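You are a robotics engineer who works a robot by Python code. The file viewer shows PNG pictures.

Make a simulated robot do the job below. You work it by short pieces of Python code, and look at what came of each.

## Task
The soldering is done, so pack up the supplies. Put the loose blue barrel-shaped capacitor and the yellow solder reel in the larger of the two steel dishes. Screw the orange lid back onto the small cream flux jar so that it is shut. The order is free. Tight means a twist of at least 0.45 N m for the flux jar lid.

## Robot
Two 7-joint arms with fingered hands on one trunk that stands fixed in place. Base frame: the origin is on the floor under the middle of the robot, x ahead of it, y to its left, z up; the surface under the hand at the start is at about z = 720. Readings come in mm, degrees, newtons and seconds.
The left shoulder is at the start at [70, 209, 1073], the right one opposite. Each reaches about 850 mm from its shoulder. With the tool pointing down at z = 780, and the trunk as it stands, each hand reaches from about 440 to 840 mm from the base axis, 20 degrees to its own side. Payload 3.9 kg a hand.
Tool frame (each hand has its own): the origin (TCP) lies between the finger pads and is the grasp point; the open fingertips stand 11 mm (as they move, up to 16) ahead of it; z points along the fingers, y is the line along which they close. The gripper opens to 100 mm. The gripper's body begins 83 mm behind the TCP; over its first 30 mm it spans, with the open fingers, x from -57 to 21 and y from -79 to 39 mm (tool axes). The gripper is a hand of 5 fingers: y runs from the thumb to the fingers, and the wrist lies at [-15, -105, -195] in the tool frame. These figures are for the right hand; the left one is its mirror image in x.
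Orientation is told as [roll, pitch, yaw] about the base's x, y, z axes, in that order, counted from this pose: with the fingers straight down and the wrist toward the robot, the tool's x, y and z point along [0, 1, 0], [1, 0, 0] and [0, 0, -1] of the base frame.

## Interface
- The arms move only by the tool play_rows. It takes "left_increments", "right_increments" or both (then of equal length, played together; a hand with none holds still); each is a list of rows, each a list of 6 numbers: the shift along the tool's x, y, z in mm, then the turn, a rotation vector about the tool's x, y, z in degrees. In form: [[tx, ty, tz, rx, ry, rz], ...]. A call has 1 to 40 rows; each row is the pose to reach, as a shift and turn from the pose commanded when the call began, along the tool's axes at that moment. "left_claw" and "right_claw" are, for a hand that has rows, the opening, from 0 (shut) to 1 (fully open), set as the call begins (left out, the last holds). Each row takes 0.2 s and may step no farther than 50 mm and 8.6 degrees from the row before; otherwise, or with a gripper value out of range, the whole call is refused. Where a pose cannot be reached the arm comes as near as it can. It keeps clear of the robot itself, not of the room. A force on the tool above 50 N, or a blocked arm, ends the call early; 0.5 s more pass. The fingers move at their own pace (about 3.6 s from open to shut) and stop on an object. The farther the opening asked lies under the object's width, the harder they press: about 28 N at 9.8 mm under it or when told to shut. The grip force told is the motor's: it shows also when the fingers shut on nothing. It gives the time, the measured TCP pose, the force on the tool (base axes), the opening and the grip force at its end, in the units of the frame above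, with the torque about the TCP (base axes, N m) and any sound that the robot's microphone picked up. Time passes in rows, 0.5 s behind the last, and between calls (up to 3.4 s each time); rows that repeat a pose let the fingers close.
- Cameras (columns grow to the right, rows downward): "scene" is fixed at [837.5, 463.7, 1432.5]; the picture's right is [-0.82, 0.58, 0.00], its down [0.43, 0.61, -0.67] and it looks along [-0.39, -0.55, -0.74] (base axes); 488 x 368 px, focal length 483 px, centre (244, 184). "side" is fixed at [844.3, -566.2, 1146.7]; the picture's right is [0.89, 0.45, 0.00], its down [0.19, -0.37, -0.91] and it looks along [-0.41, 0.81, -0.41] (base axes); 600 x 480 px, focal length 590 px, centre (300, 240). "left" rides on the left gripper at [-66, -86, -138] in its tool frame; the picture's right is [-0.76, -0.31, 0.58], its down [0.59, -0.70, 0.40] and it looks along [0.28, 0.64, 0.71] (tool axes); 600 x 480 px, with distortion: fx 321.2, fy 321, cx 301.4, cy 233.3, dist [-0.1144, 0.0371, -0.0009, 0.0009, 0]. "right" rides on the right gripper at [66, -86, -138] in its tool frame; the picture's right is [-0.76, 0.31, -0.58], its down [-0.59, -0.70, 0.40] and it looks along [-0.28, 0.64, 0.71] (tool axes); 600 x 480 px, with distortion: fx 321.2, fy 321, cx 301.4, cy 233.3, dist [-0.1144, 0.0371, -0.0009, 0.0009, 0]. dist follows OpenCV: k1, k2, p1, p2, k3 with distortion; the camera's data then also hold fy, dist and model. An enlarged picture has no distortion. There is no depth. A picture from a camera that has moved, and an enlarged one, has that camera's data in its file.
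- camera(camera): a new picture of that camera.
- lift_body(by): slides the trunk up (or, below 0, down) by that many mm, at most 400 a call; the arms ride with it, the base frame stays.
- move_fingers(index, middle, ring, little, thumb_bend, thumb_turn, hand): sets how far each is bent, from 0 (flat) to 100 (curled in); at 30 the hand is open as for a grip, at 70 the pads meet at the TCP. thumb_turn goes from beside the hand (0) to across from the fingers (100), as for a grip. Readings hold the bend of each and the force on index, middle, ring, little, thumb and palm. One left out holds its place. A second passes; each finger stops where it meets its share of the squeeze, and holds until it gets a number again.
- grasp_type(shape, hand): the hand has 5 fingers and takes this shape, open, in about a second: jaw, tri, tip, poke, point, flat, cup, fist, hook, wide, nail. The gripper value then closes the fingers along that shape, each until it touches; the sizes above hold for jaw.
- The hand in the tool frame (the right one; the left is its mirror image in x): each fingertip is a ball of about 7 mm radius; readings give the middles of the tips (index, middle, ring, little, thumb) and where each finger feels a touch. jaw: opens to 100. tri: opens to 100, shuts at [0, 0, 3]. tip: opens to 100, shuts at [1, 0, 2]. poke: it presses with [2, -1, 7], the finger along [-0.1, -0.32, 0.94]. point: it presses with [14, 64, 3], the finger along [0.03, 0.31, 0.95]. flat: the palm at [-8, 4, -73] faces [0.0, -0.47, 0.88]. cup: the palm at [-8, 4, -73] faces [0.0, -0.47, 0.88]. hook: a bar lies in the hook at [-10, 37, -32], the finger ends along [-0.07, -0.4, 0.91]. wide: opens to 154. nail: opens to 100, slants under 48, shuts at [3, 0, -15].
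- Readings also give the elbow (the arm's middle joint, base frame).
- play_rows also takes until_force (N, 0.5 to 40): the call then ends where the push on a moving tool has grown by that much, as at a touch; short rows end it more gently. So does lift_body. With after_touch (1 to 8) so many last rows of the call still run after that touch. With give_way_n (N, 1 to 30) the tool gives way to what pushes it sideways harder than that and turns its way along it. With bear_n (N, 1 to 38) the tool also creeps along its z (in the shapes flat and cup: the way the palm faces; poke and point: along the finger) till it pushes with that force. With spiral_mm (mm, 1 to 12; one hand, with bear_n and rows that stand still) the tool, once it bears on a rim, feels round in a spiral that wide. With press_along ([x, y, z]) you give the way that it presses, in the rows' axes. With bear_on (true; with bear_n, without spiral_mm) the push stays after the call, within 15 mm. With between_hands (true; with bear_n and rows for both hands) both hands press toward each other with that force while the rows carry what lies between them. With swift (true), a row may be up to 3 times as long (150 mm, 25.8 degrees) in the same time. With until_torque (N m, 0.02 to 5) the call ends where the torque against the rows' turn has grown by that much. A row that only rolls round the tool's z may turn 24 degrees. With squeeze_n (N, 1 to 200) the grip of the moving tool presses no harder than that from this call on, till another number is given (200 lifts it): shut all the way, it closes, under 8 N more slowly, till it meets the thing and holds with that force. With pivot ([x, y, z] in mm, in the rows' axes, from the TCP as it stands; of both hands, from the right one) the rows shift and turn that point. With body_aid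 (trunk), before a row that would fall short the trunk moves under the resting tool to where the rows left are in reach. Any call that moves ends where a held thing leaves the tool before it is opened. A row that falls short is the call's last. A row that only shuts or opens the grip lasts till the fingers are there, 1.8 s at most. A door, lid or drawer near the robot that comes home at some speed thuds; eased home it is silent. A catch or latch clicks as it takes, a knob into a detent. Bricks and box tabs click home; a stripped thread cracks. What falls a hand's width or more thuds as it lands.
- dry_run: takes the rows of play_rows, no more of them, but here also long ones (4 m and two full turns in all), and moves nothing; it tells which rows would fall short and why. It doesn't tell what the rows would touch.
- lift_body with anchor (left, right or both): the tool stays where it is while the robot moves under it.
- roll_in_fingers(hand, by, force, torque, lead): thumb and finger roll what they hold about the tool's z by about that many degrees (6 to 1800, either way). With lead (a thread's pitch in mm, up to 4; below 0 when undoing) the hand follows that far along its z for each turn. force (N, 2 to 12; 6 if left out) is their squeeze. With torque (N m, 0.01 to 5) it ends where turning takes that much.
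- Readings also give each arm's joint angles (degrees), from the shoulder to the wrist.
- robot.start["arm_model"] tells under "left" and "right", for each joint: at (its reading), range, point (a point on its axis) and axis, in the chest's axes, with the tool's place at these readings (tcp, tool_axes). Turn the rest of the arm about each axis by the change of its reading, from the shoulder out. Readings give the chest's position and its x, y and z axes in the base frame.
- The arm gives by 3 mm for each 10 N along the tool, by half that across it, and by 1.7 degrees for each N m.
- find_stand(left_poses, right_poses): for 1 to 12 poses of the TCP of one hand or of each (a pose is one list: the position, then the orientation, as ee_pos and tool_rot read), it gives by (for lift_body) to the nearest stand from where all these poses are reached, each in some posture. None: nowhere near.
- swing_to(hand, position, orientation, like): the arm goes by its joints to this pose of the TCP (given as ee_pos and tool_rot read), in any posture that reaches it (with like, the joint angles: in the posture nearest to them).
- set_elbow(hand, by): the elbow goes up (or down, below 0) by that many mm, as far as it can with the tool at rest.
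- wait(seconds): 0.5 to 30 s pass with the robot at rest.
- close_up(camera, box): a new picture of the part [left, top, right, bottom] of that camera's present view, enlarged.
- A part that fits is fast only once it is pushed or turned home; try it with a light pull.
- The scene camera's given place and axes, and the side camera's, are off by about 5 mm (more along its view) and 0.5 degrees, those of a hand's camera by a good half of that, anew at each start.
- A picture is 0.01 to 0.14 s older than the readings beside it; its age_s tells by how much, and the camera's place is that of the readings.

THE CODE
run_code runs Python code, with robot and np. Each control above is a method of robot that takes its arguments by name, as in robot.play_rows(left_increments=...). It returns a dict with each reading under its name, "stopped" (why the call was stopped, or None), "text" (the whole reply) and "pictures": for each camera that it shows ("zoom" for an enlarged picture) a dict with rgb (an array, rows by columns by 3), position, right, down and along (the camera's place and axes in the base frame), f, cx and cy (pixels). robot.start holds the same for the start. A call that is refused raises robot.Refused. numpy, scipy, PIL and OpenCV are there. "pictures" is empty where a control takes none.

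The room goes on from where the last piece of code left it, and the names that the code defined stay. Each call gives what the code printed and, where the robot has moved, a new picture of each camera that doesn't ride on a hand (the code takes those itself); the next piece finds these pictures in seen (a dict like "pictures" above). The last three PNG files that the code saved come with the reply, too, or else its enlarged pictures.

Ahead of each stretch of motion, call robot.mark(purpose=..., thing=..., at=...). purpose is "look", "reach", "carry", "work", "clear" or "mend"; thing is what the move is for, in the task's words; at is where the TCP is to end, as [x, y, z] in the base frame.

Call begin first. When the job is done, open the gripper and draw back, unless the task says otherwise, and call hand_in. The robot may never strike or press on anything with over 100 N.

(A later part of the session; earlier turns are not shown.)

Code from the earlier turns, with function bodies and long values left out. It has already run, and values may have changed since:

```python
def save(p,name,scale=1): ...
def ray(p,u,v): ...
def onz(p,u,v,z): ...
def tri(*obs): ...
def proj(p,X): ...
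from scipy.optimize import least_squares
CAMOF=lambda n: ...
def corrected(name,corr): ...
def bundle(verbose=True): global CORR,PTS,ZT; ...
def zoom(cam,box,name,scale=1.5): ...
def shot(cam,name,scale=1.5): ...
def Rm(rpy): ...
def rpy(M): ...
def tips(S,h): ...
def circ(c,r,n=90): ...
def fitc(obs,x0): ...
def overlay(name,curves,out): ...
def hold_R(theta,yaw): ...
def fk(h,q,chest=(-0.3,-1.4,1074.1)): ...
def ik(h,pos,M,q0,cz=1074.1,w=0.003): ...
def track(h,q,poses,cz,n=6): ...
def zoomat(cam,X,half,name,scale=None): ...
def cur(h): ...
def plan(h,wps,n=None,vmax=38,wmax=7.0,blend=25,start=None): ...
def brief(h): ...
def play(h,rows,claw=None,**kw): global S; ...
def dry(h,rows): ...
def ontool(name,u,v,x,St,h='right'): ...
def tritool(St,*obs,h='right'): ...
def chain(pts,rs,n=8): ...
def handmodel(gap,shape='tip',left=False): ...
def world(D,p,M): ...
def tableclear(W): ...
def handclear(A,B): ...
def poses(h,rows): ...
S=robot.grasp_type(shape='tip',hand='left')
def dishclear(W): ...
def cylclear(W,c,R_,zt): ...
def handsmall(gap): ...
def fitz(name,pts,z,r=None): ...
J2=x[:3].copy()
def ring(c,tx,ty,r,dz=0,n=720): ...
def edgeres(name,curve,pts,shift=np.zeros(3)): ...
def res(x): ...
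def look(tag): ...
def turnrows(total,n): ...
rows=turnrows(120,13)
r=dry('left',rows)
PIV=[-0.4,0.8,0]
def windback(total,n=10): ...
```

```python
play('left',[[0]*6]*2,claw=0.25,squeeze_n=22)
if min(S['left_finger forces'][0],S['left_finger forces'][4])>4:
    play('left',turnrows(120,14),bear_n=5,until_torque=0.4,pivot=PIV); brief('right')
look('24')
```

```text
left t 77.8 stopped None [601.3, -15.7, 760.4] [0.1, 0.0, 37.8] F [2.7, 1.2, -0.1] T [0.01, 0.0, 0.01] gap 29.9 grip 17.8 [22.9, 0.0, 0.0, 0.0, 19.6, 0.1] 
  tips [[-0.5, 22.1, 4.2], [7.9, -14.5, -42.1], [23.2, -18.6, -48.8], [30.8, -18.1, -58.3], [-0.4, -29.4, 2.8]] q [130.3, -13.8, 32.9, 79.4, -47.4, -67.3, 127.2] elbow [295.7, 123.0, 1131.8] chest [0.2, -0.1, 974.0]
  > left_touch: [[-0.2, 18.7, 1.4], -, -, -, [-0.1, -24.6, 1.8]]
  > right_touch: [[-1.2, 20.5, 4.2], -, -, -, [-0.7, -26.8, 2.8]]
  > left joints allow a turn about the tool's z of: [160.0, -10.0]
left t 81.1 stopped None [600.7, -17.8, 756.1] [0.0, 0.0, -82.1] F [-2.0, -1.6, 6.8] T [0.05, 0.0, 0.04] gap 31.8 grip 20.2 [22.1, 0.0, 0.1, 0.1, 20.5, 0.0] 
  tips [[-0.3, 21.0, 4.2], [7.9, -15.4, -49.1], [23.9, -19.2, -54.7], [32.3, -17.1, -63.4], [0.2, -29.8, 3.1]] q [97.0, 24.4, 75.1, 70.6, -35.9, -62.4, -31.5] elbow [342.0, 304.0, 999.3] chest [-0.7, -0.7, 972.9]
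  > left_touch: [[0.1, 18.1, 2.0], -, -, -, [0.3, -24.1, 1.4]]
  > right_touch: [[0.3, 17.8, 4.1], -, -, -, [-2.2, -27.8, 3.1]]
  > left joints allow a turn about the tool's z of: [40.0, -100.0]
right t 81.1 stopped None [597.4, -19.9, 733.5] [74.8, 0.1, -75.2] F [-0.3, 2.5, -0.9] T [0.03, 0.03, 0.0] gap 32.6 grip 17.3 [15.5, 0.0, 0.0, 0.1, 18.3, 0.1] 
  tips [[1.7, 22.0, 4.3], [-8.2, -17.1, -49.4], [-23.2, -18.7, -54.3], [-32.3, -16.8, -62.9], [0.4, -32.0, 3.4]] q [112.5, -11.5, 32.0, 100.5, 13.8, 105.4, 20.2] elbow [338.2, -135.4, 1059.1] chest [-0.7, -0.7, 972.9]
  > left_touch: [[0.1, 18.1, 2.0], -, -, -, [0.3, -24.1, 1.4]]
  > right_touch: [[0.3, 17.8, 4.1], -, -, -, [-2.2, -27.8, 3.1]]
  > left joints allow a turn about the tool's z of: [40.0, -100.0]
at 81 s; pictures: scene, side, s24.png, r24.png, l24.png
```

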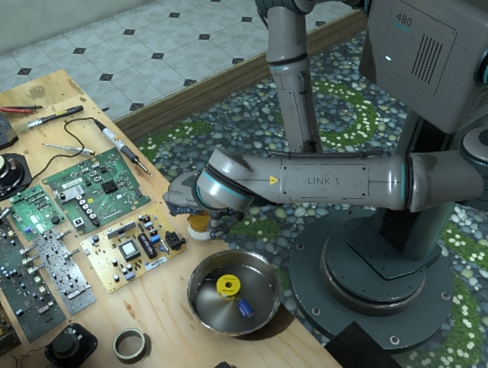

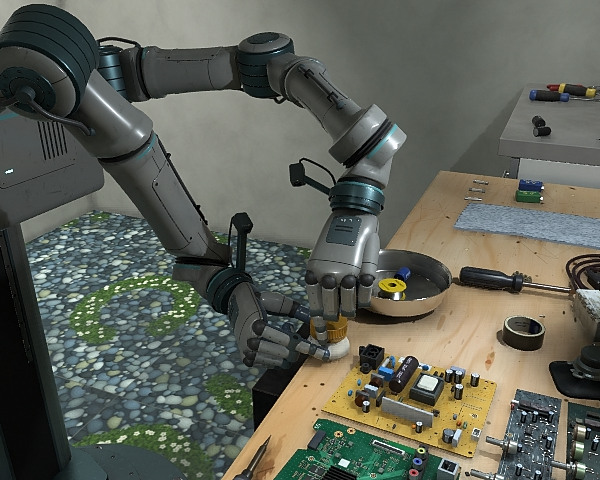

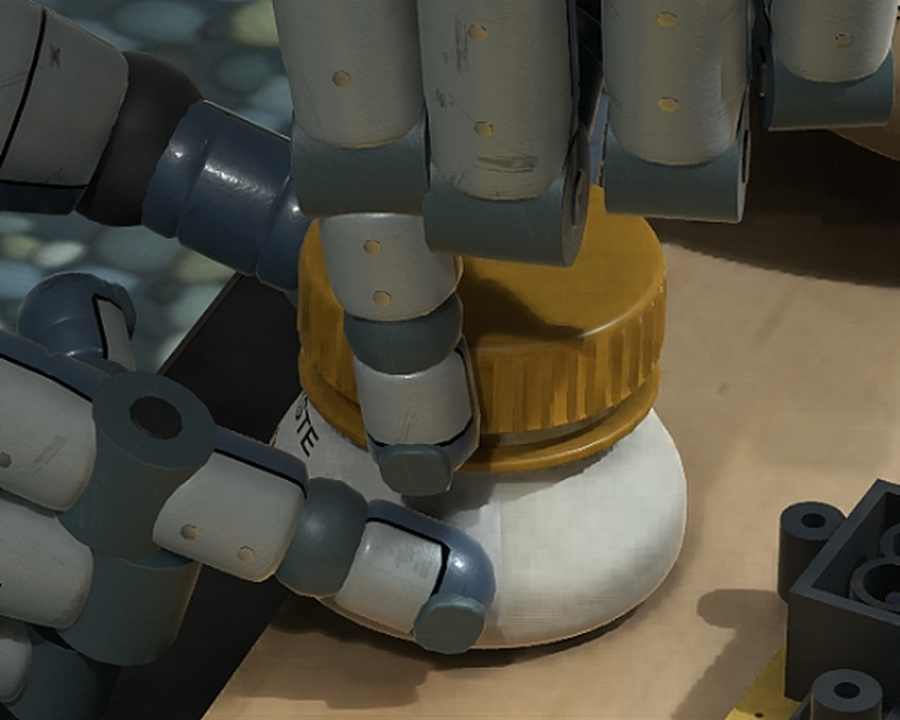

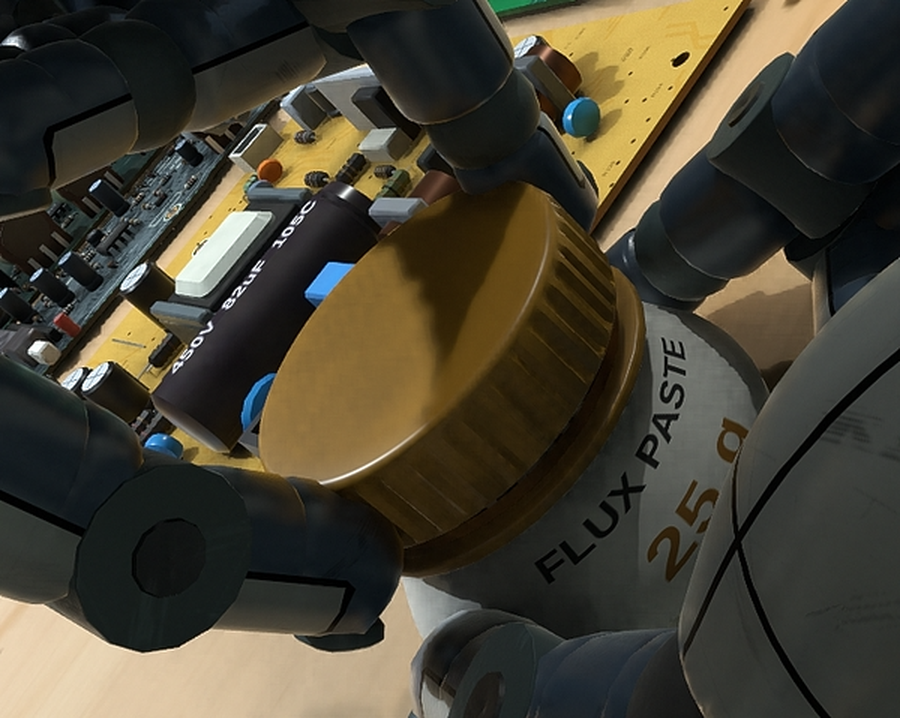

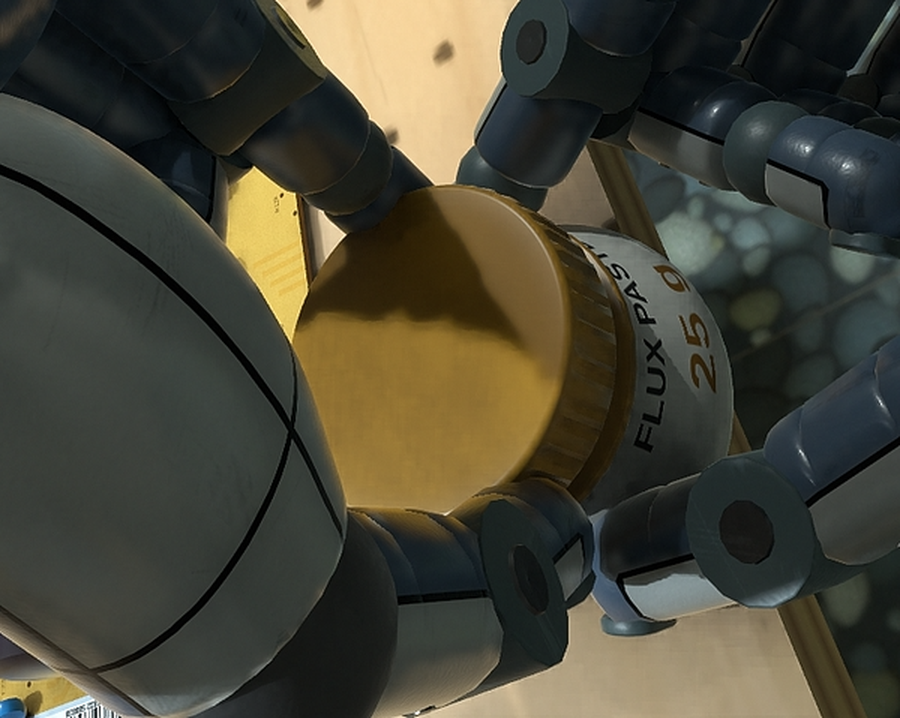

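```python
def windback(total,n=10,dz=-1.0):
    rows=[[0]*6,[0,0,-1.2,0,0,0],[0,0,-2.5,0,0,0]]
    tr_=turnrows(-total,n)
    for i,r_ in enumerate(tr_):
        r_[2]=-5 if i<n-2 else (-3.2 if i==n-2 else dz)
    play('left',rows+tr_,claw=0.53,pivot=PIV)
windback(120,dz=-1.5); brief('right')
look('25')
```

```text
left t 86.3 stopped None [598.8, -18.2, 756.1] [-0.2, 0.2, 37.8] F [0.0, 0.5, -0.5] T [0.02, 0.0, -0.05] gap 53.3 grip 0.1 [0.0, 0.1, 0.0, 0.0, 0.1, 0.0] 
  tips [[0.4, 34.2, 3.5], [9.4, -12.1, -31.7], [22.9, -16.8, -40.9], [34.0, -16.6, -49.1], [0.2, -35.6, 3.1]] q [130.4, -14.5, 32.2, 79.8, -47.3, -65.9, 127.3] elbow [295.3, 119.0, 1135.5] chest [0.7, -0.2, 974.0]
  > right_touch: [[1.0, 18.4, 4.0], -, -, -, [0.6, -26.9, 3.5]]
  > left joints allow a turn about the tool's z of: [160.0, -10.0]
right t 86.3 stopped None [596.0, -20.9, 732.0] [74.8, 0.1, -75.2] F [-0.2, -0.3, -0.1] T [0.03, 0.0, -0.01] gap 31.7 grip 17.9 [18.8, 0.0, 0.0, 0.1, 18.7, 0.1] 
  tips [[2.6, 23.0, 3.8], [-8.2, -17.1, -49.4], [-23.2, -18.7, -54.3], [-32.3, -16.8, -62.9], [2.6, -32.1, 3.1]] q [112.6, -11.4, 31.9, 100.6, 13.8, 105.4, 20.3] elbow [338.2, -135.4, 1059.1] chest [0.7, -0.2, 974.0]
  > right_touch: [[1.0, 18.4, 4.0], -, -, -, [0.6, -26.9, 3.5]]
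  > left joints allow a turn about the tool's z of: [160.0, -10.0]
at 86 s; pictures: scene, side, s25.png, r25.png, l25.png
```

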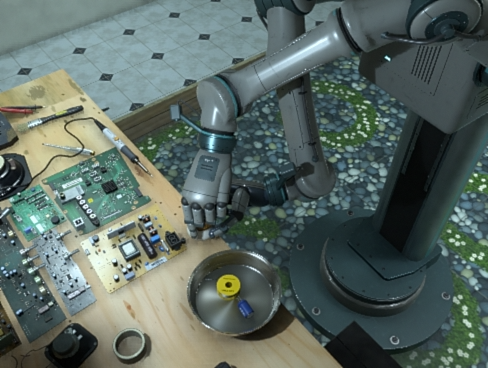

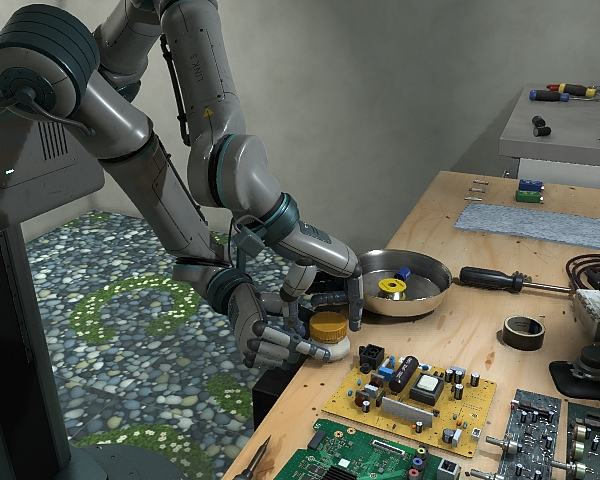

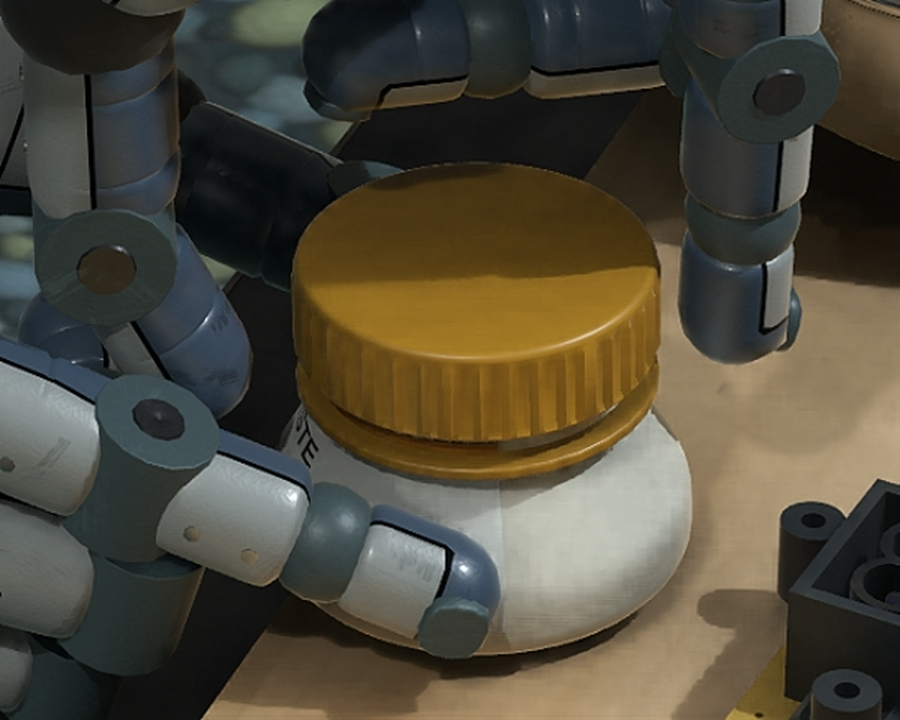

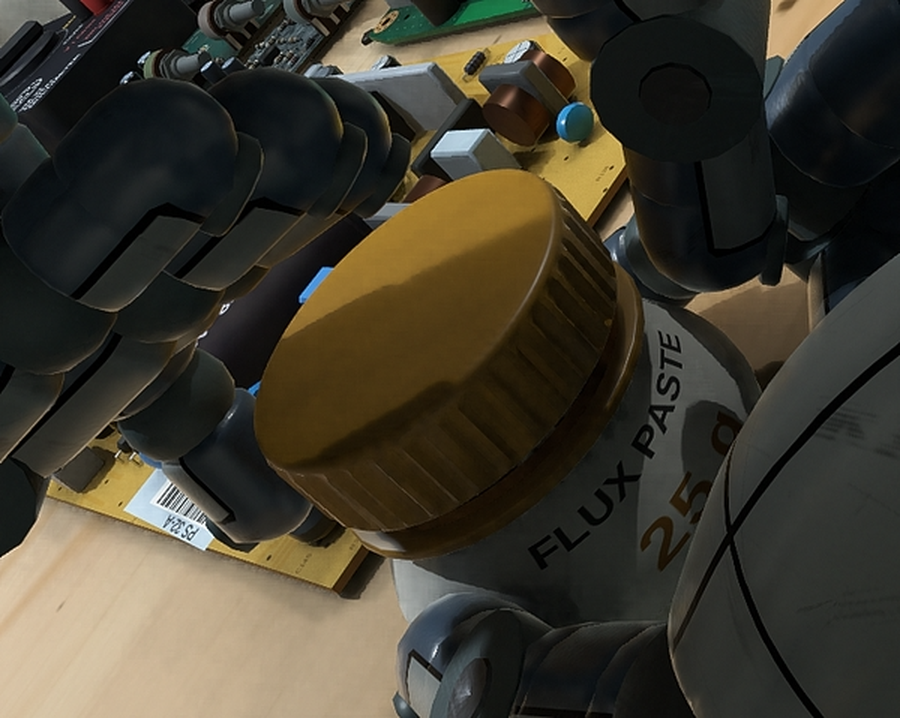

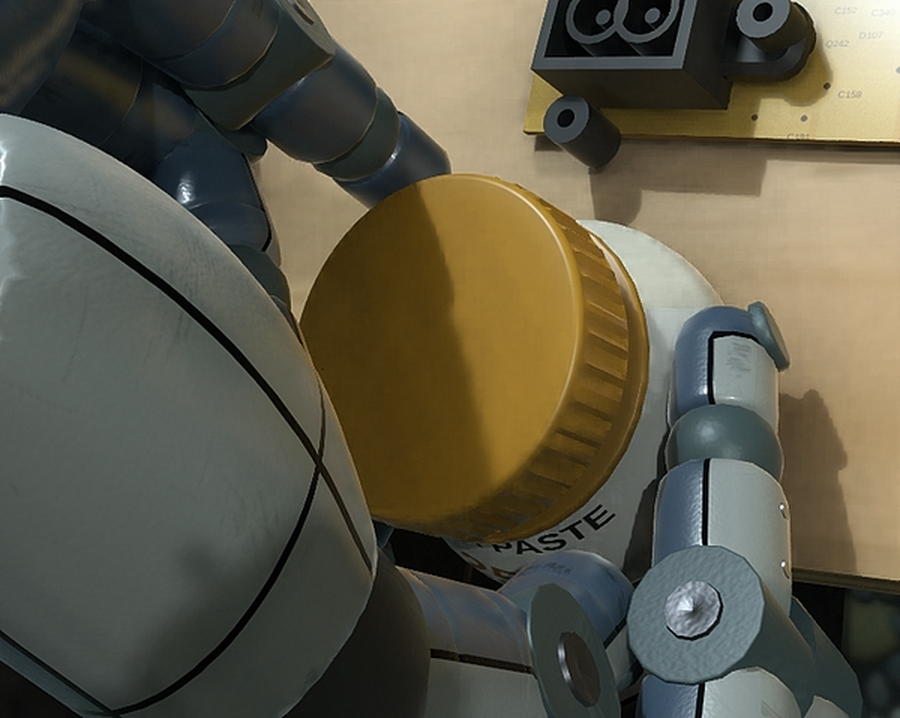

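```python
play('left',[[1.2,2.5,-2.8,0,0,0]]*4,claw=0.25,squeeze_n=22)
def piv():
    T=np.array(S['left_fingertips']); return [0.0,float((T[0,1]+T[4,1])/2+0.6),0.0]
print(piv())
if min(S['left_finger forces'][0],S['left_finger forces'][4])>4:
    PIV=piv()
    play('left',turnrows(120,18),bear_n=5,until_torque=0.5,pivot=PIV); brief('right')
look('26')
```

```text
left t 87.6 stopped None [601.9, -15.0, 757.2] [-0.1, 0.0, 37.6] F [0.6, 0.8, 0.7] T [0.03, 0.0, -0.02] gap 33.6 grip 10.0 [18.3, 0.0, 0.0, 0.1, 17.5, 0.0] 
  tips [[1.0, 23.4, 4.6], [7.4, -14.5, -39.5], [22.7, -19.1, -48.0], [31.8, -17.8, -57.5], [-0.1, -29.9, 2.8]] q [130.5, -14.1, 32.1, 79.8, -47.3, -65.9, 126.7] elbow [293.8, 123.2, 1134.3] chest [0.7, -0.1, 974.0]
  > left_touch: [[0.0, 19.4, 4.5], -, -, -, [-0.8, -24.8, 2.0]]
  > right_touch: [[0.5, 18.9, 4.5], -, -, -, [1.7, -27.3, 3.7]]
  > left joints allow a turn about the tool's z of: [160.0, -10.0]
[0.0, -2.65, 0.0]
left t 90.6 stopped stopped in row 9 (left hand): the torque grew by the amount asked; the commanded pose is now the measured one [601.7, -16.7, 754.8] [0.0, -0.1, -11.0] F [0.7, -0.1, 0.5] T [0.0, 0.01, 0.45] gap 32.7 grip 20.1 [22.6, 0.1, 0.0, 0.1, 22.0, 0.0] 
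  tips [[-0.2, 22.0, 3.2], [8.6, -15.3, -48.4], [23.4, -18.7, -54.6], [32.2, -16.2, -63.2], [-5.0, -28.4, 3.2]] q [131.2, 3.5, 34.6, 93.6, -77.7, -32.6, 84.7] elbow [301.9, 210.8, 1143.2] chest [0.6, -0.1, 974.0]
  > left_touch: [[0.4, 19.1, 2.9], -, -, -, [-4.0, -24.2, 2.0]]
  > right_touch: [[2.3, 18.6, 5.0], -, -, -, [1.5, -27.5, 3.0]]
  > left joints allow a turn about the tool's z of: [110.0, -50.0]
  > stopped in row 9 (left hand): the torque grew by the amount asked; the commanded pose is now the measured one
right t 90.6 stopped stopped in row 9 (left hand): the torque grew by the amount asked; the commanded pose is now the measured one [596.5, -21.9, 732.4] [75.1, 0.1, -76.9] F [-0.4, 0.6, 0.5] T [0.01, -0.04, -0.43] gap 30.8 grip 16.8 [17.0, 0.0, 0.0, 0.0, 17.2, 0.0] 
  tips [[2.0, 22.7, 3.6], [-8.2, -17.1, -49.4], [-23.2, -18.7, -54.3], [-32.3, -16.8, -62.9], [1.3, -32.4, 3.3]] q [112.3, -11.9, 32.3, 99.8, 15.0, 106.4, 19.6] elbow [335.0, -133.5, 1054.9] chest [0.6, -0.1, 974.0]
  > left_touch: [[0.4, 19.1, 2.9], -, -, -, [-4.0, -24.2, 2.0]]
  > right_touch: [[2.3, 18.6, 5.0], -, -, -, [1.5, -27.5, 3.0]]
  > left joints allow a turn about the tool's z of: [110.0, -50.0]
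  > stopped in row 9 (left hand): the torque grew by the amount asked; the commanded pose is now the measured one
at 91 s; pictures: scene, side, s26.png, r26.png, l26.png
```

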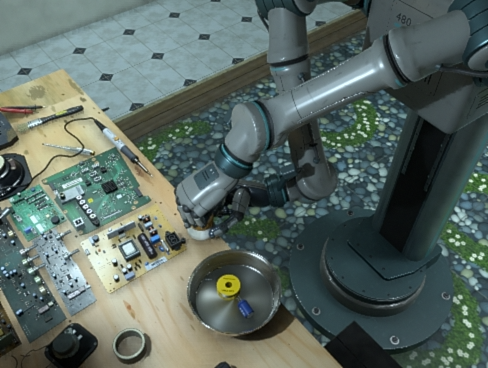

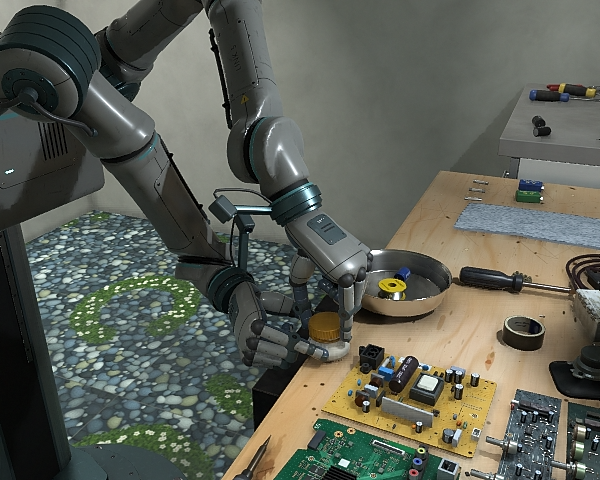

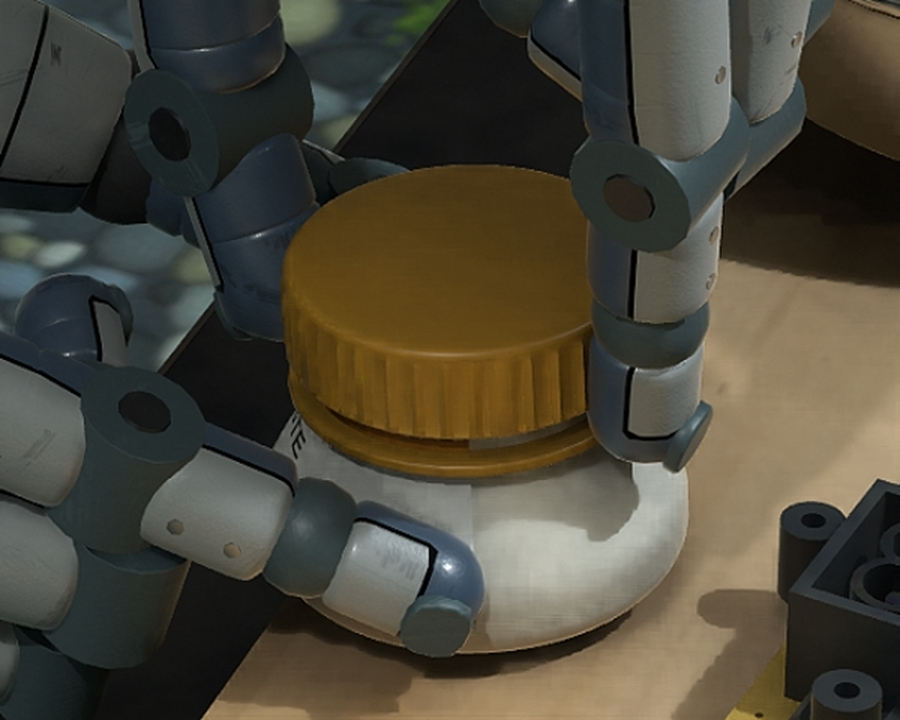

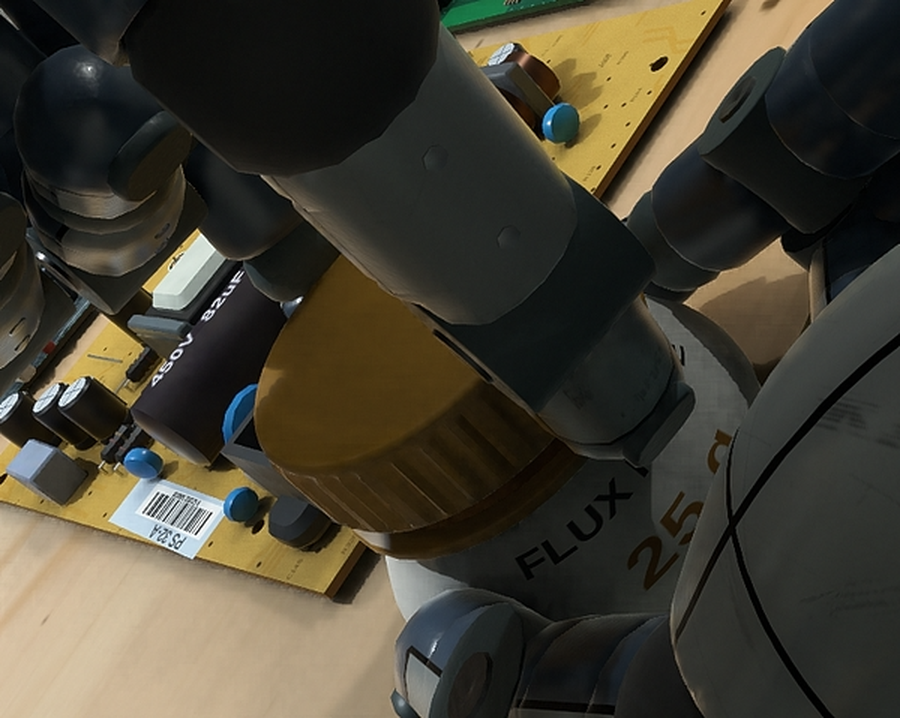

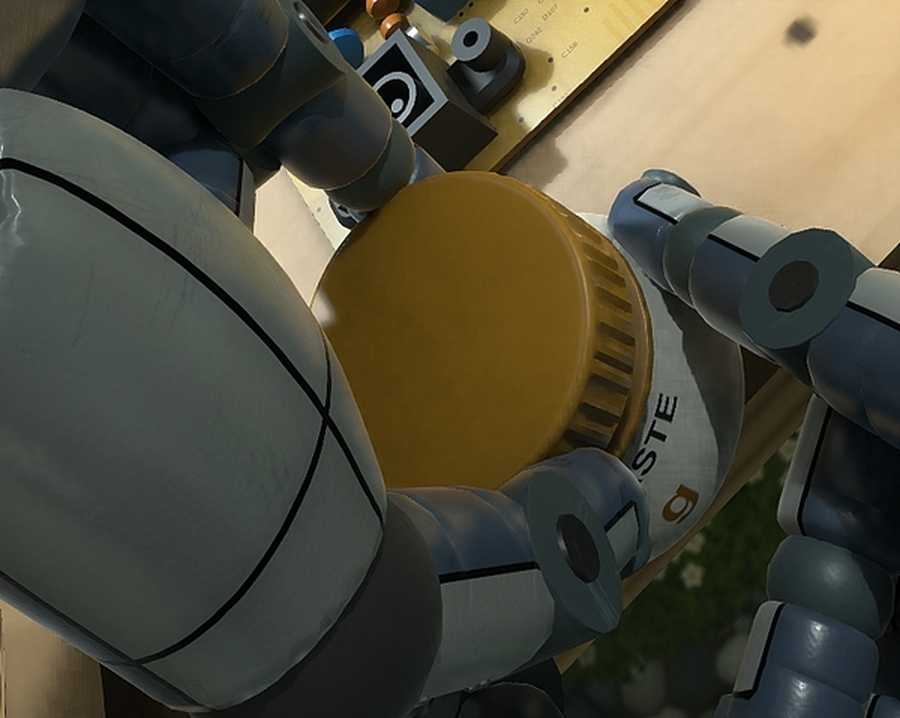

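```python
play('left',[[0,0,-0.5,0,0,a] for a in np.arange(1.5,15.1,1.5)],until_torque=0.17,pivot=PIV); brief('right')
look('27')
```

```text
left t 93.7 stopped stopped in row 6 (left hand): the torque grew by the amount asked; the commanded pose is now the measured one [603.2, -17.0, 754.2] [0.0, 0.2, -17.5] F [-1.6, -1.3, 0.4] T [0.01, 0.02, 0.57] gap 32.0 grip 20.9 [22.3, 0.1, 0.1, 0.1, 22.7, 0.0] 
  tips [[-0.2, 22.8, 3.9], [8.6, -15.3, -48.4], [23.4, -18.7, -54.6], [32.2, -16.2, -63.2], [-2.2, -28.5, 3.1]] q [129.4, 6.9, 36.2, 93.2, -77.1, -30.5, 74.3] elbow [306.0, 223.9, 1138.4] chest [0.6, -0.1, 974.0]
  > left_touch: [[-0.2, 19.3, 2.5], -, -, -, [-2.1, -24.4, 2.0]]
  > right_touch: [[-1.4, 17.5, 5.2], -, -, -, [-0.2, -28.9, 3.1]]
  > left joints allow a turn about the tool's z of: [100.0, -60.0]
  > stopped in row 6 (left hand): the torque grew by the amount asked; the commanded pose is now the measured one
right t 93.7 stopped stopped in row 6 (left hand): the torque grew by the amount asked; the commanded pose is now the measured one [597.3, -23.7, 733.8] [75.2, -0.1, -78.2] F [-0.3, 1.8, 2.1] T [-0.01, 0.04, -0.58] gap 30.8 grip 16.8 [16.6, 0.0, 0.0, 0.0, 17.6, 0.1] 
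  tips [[-0.5, 20.2, 3.7], [-8.2, -17.1, -49.4], [-23.2, -18.7, -54.3], [-32.3, -16.8, -62.9], [0.9, -34.4, 3.9]] q [112.2, -12.3, 32.6, 99.0, 16.1, 107.3, 18.9] elbow [339.1, -130.9, 1055.6] chest [0.6, -0.1, 974.0]
  > left_touch: [[-0.2, 19.3, 2.5], -, -, -, [-2.1, -24.4, 2.0]]
  > right_touch: [[-1.4, 17.5, 5.2], -, -, -, [-0.2, -28.9, 3.1]]
  > left joints allow a turn about the tool's z of: [100.0, -60.0]
  > stopped in row 6 (left hand): the torque grew by the amount asked; the commanded pose is now the measured one
at 94 s; pictures: scene, side, s27.png, r27.png, l27.png
```

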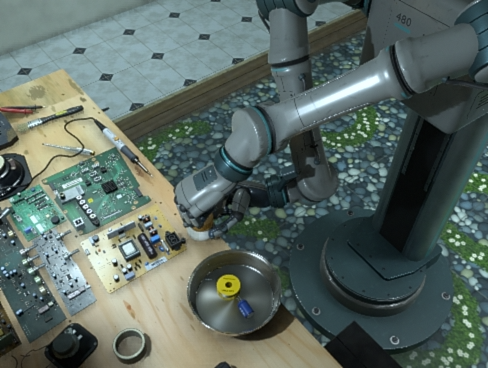

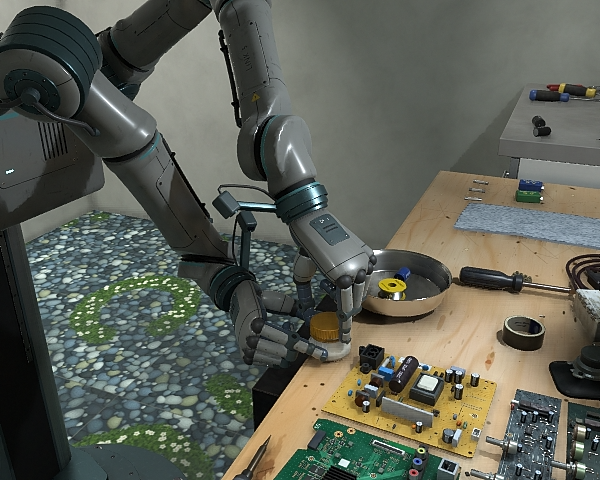

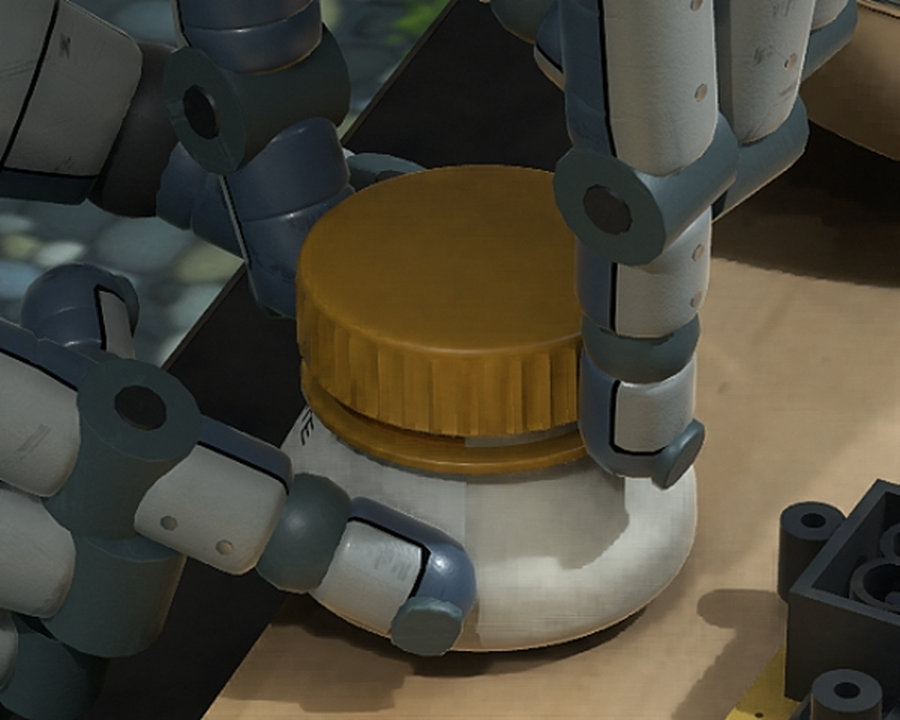

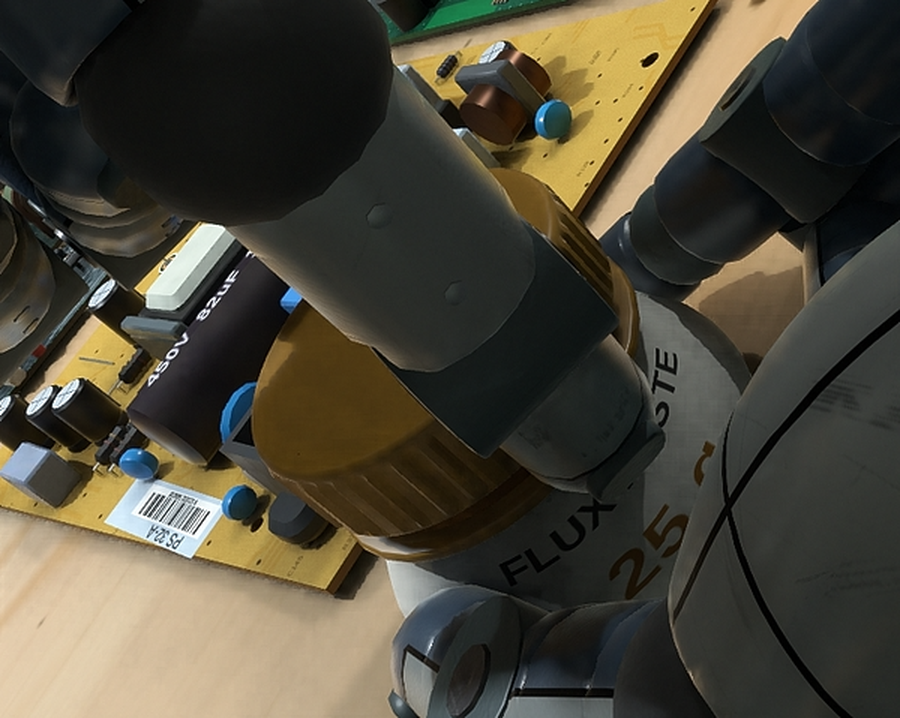

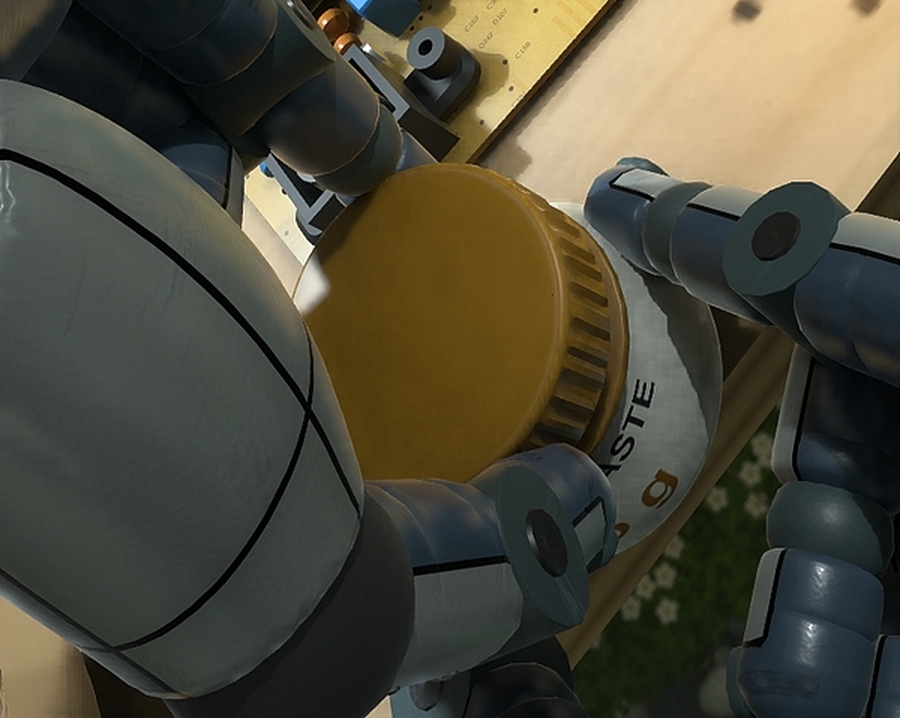

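```python
p,M=cur('left'); end=np.array([585,130,900.0])
rows=[[0]*6,[0,0,-1,0,0,0]]+plan('left',[(p+[0,0,70],M),(end,M)],n=11,blend=45)
r=dry('left',rows)
robot.mark(purpose='clear',thing='orange lid',at=list(end))
play('left',rows,claw=0.51); brief('right')
zoomat('side',J2+[0,0,-15],55,'s28');zoomat('right',J2+[0,0,-10],55,'r28');zoomat('scene',J2+[0,0,-15],60,'c28');
```

```text
dry 13 every row is in reach
left fingertips at the last pose, as now bent (base frame): [[609.0, 123.0, 896.0], [576.0, 143.0, 949.0], [577.0, 158.0, 955.0], [582.0, 166.0, 963.0], [559.0, 137.0, 897.0]]
left t 98.0 stopped None [587.1, 130.4, 900.4] [0.1, 0.1, -18.6] F [0.3, 0.3, 0.4] T [0.01, 0.01, -0.03] gap 54.9 grip 0.1 [0.0, 0.1, 0.0, 0.1, 0.0, 0.0] 
  tips [[-0.2, 33.5, 4.1], [8.2, -11.1, -32.1], [23.6, -16.4, -41.4], [33.3, -15.7, -48.6], [-0.4, -33.7, 3.3]] q [145.1, 38.8, 40.5, 101.9, -56.9, -50.3, 44.3] elbow [223.9, 373.2, 1155.2] chest [0.3, 0.1, 974.3]
  > right_touch: [[-0.9, 18.1, 4.2], -, -, -, [-1.6, -27.6, 2.6]]
  > left joints allow a turn about the tool's z of: [120.0, -130.0]
right t 98.0 stopped None [596.0, -21.7, 734.4] [75.2, 0.0, -77.2] F [0.6, -0.2, 3.1] T [0.07, -0.02, 0.0] gap 31.0 grip 17.5 [19.6, 0.0, 0.1, 0.0, 20.6, 0.0] 
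  tips [[-0.5, 22.2, 3.5], [-8.2, -17.1, -49.4], [-23.2, -18.7, -54.3], [-32.3, -16.8, -62.9], [-1.1, -31.7, 3.7]] q [112.5, -11.9, 32.4, 99.7, 15.3, 106.6, 19.5] elbow [337.7, -135.8, 1055.6] chest [0.3, 0.1, 974.3]
  > right_touch: [[-0.9, 18.1, 4.2], -, -, -, [-1.6, -27.6, 2.6]]
  > left joints allow a turn about the tool's z of: [120.0, -130.0]
at 98 s; pictures: scene, side, s28.png, r28.png, c28.png
```

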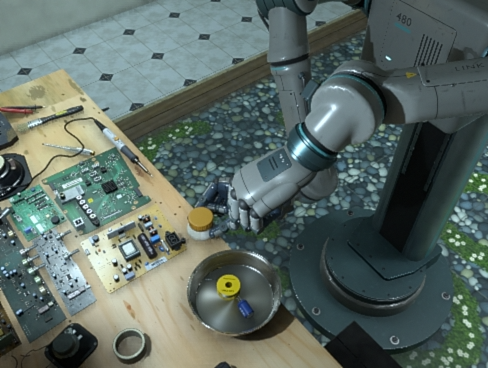

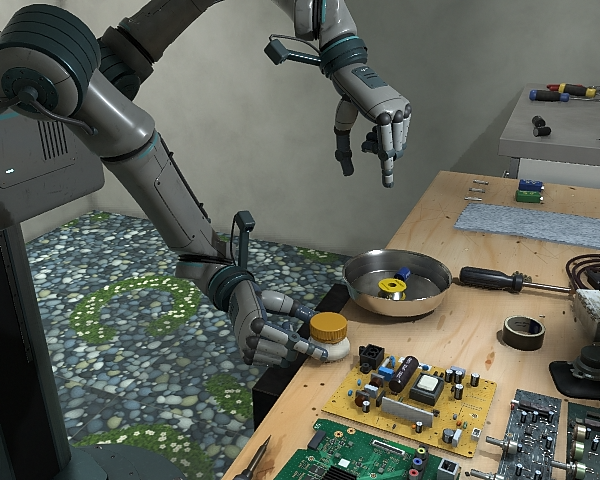

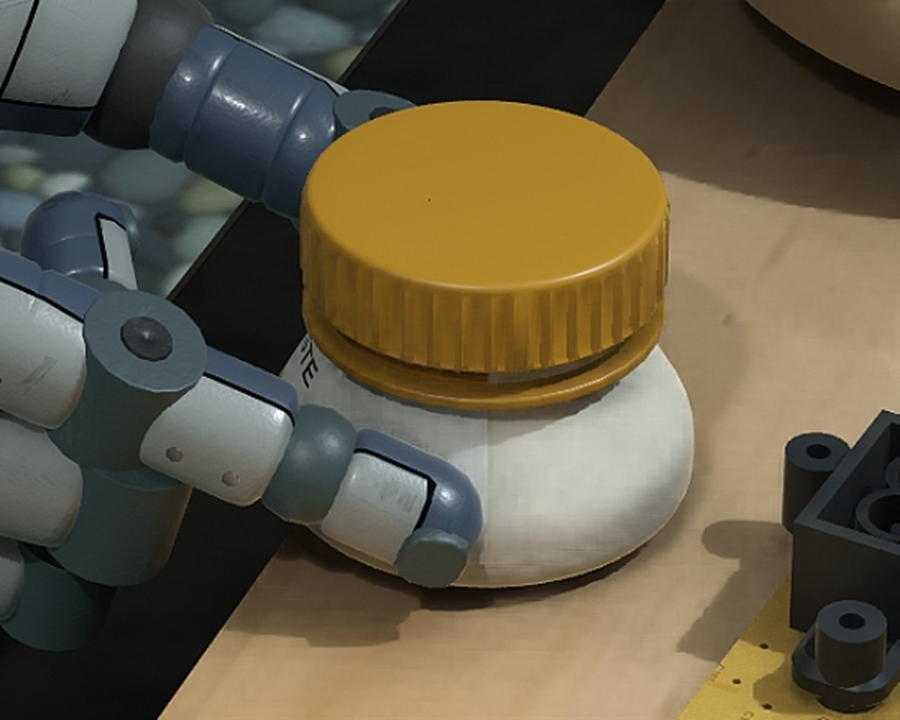

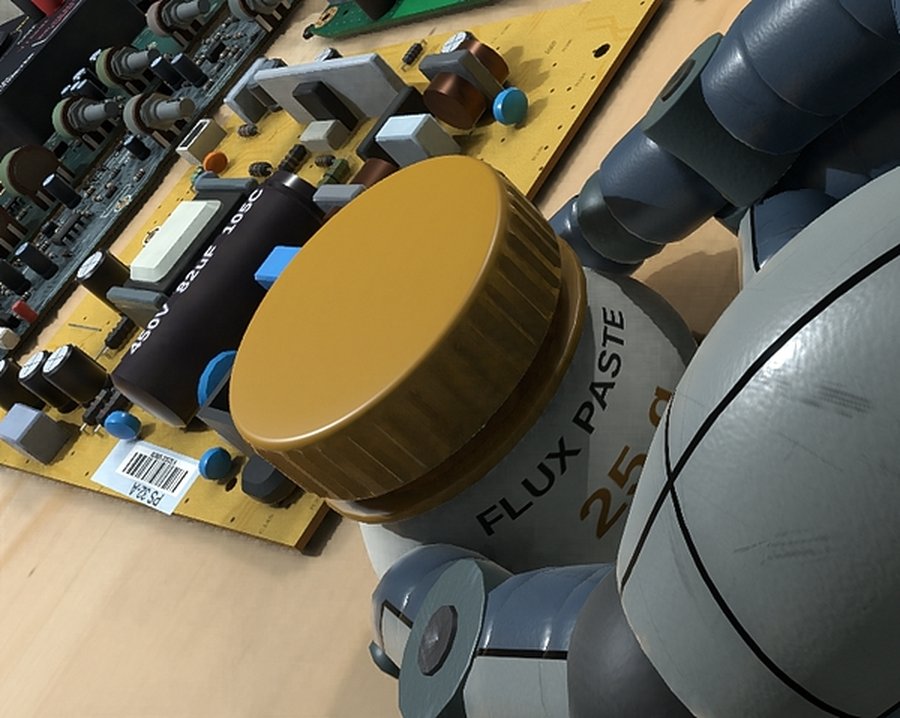

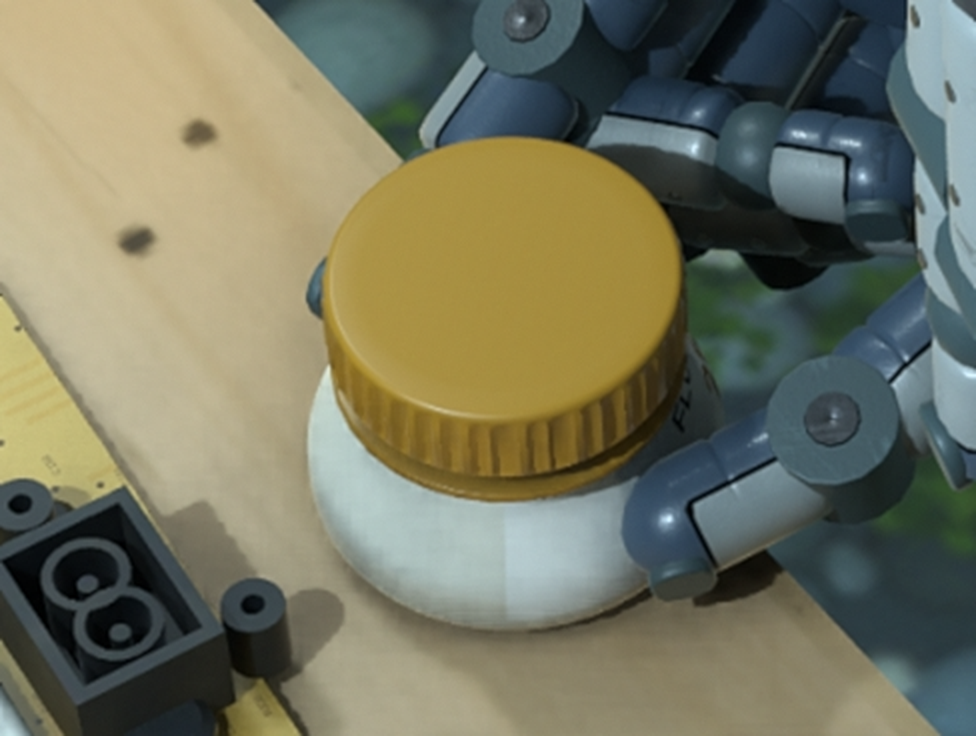

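```python
top={'s28':[(487,100),(380,117),(590,117),(303,195),(668,195),(487,293),(380,274),(590,276)],'c28':[(515,137),(410,160),(620,168),(324,290),(683,270),(500,423),(380,389),(620,382)]}
bot={'s28':[(487,374),(380,355),(590,357)],'c28':[(505,477),(400,452),(620,437)]}
col={'s28':[(485,410),(380,391),(590,391)],'c28':[(510,499),(410,474),(610,468)]}
def res(x):
    o=[]
    for n in top:
        o+=edgeres(n,ring(x[0:3],x[3],x[4],x[5],-0.3),top[n])+edgeres(n,ring(x[0:3],x[3],x[4],22.1,-11.1),bot[n])
    return o
f2=least_squares(res,np.r_[J2+[0,0,3],0,0,22]); print(np.round(f2.x,2).tolist(),np.abs(f2.fun).max())
for n in col: print(np.round(edgeres(n,ring(f2.x[0:3],f2.x[3],f2.x[4],22,-16),col[n]),2))
p,M=cur('right'); endR=p-M[:,2]*75+[0,-60,70]
rowsR=[[0]*6]*3+plan('right',[(p-M[:,2]*60+[0,0,3],M),(endR,M)],n=10,blend=30)
dry('right',rowsR)
```

```text
[598.81, -15.23, 761.08, -0.52, -0.83, 21.94] 0.32136358048508085
[0.34 0.41 0.08]
[-0.04 -0.6  -0.29]
dry 13 every row is in reach
right fingertips at the last pose, as now bent (base frame): [[535.0, -119.0, 822.0], [475.0, -94.0, 828.0], [465.0, -93.0, 815.0], [456.0, -97.0, 808.0], [522.0, -67.0, 821.0]]
at 98 s; pictures: scene, side
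```

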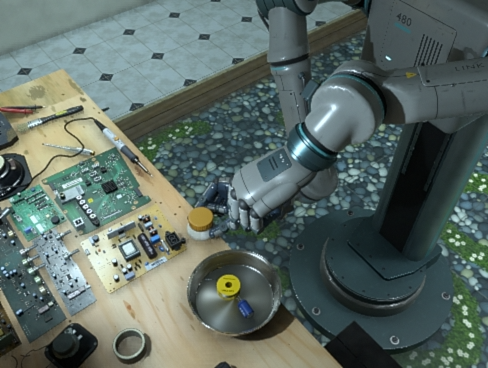

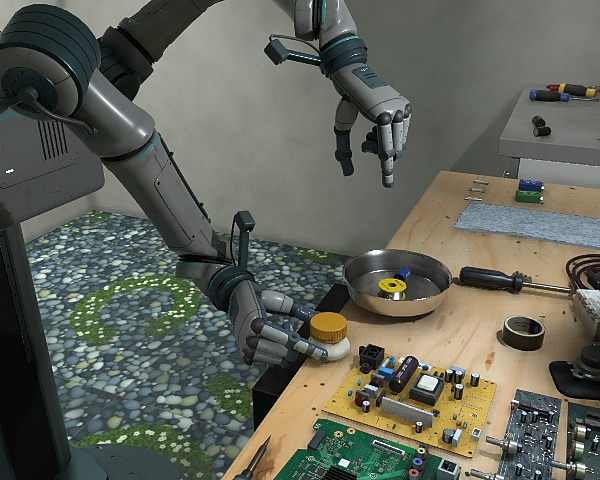

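```python
robot.mark(purpose='clear',thing='cream flux jar',at=list(endR))
play('right',[[0]*6]*2+rowsR,claw=0.85)
zoomat('side',[620,60,740],140,'s29');zoomat('scene',[631,138,740],100,'c29');zoomat('side',J2+[0,0,-15],55,'s29b');
```

```text
right t 103.0 stopped None [527.2, -98.7, 822.1] [75.1, 0.0, -77.2] F [-0.1, -0.8, 0.4] T [-0.03, 0.0, 0.01] gap 91.7 grip 0.0 [0.0, 0.0, 0.0, 0.1, 0.0, 0.1] 
  tips [[-0.5, 49.4, 1.2], [-8.1, -11.7, -33.2], [-23.9, -16.2, -40.7], [-32.9, -15.7, -49.0], [-0.2, -49.8, 3.7]] q [134.0, 0.4, 33.8, 130.0, 14.4, 110.3, 22.7] elbow [297.2, -194.7, 1154.7] chest [0.7, -0.1, 974.3]
  > right joints allow a turn about the tool's z of: [180.0, -20.0]
at 106 s; pictures: scene, side, s29.png, c29.png, s29b.png
```

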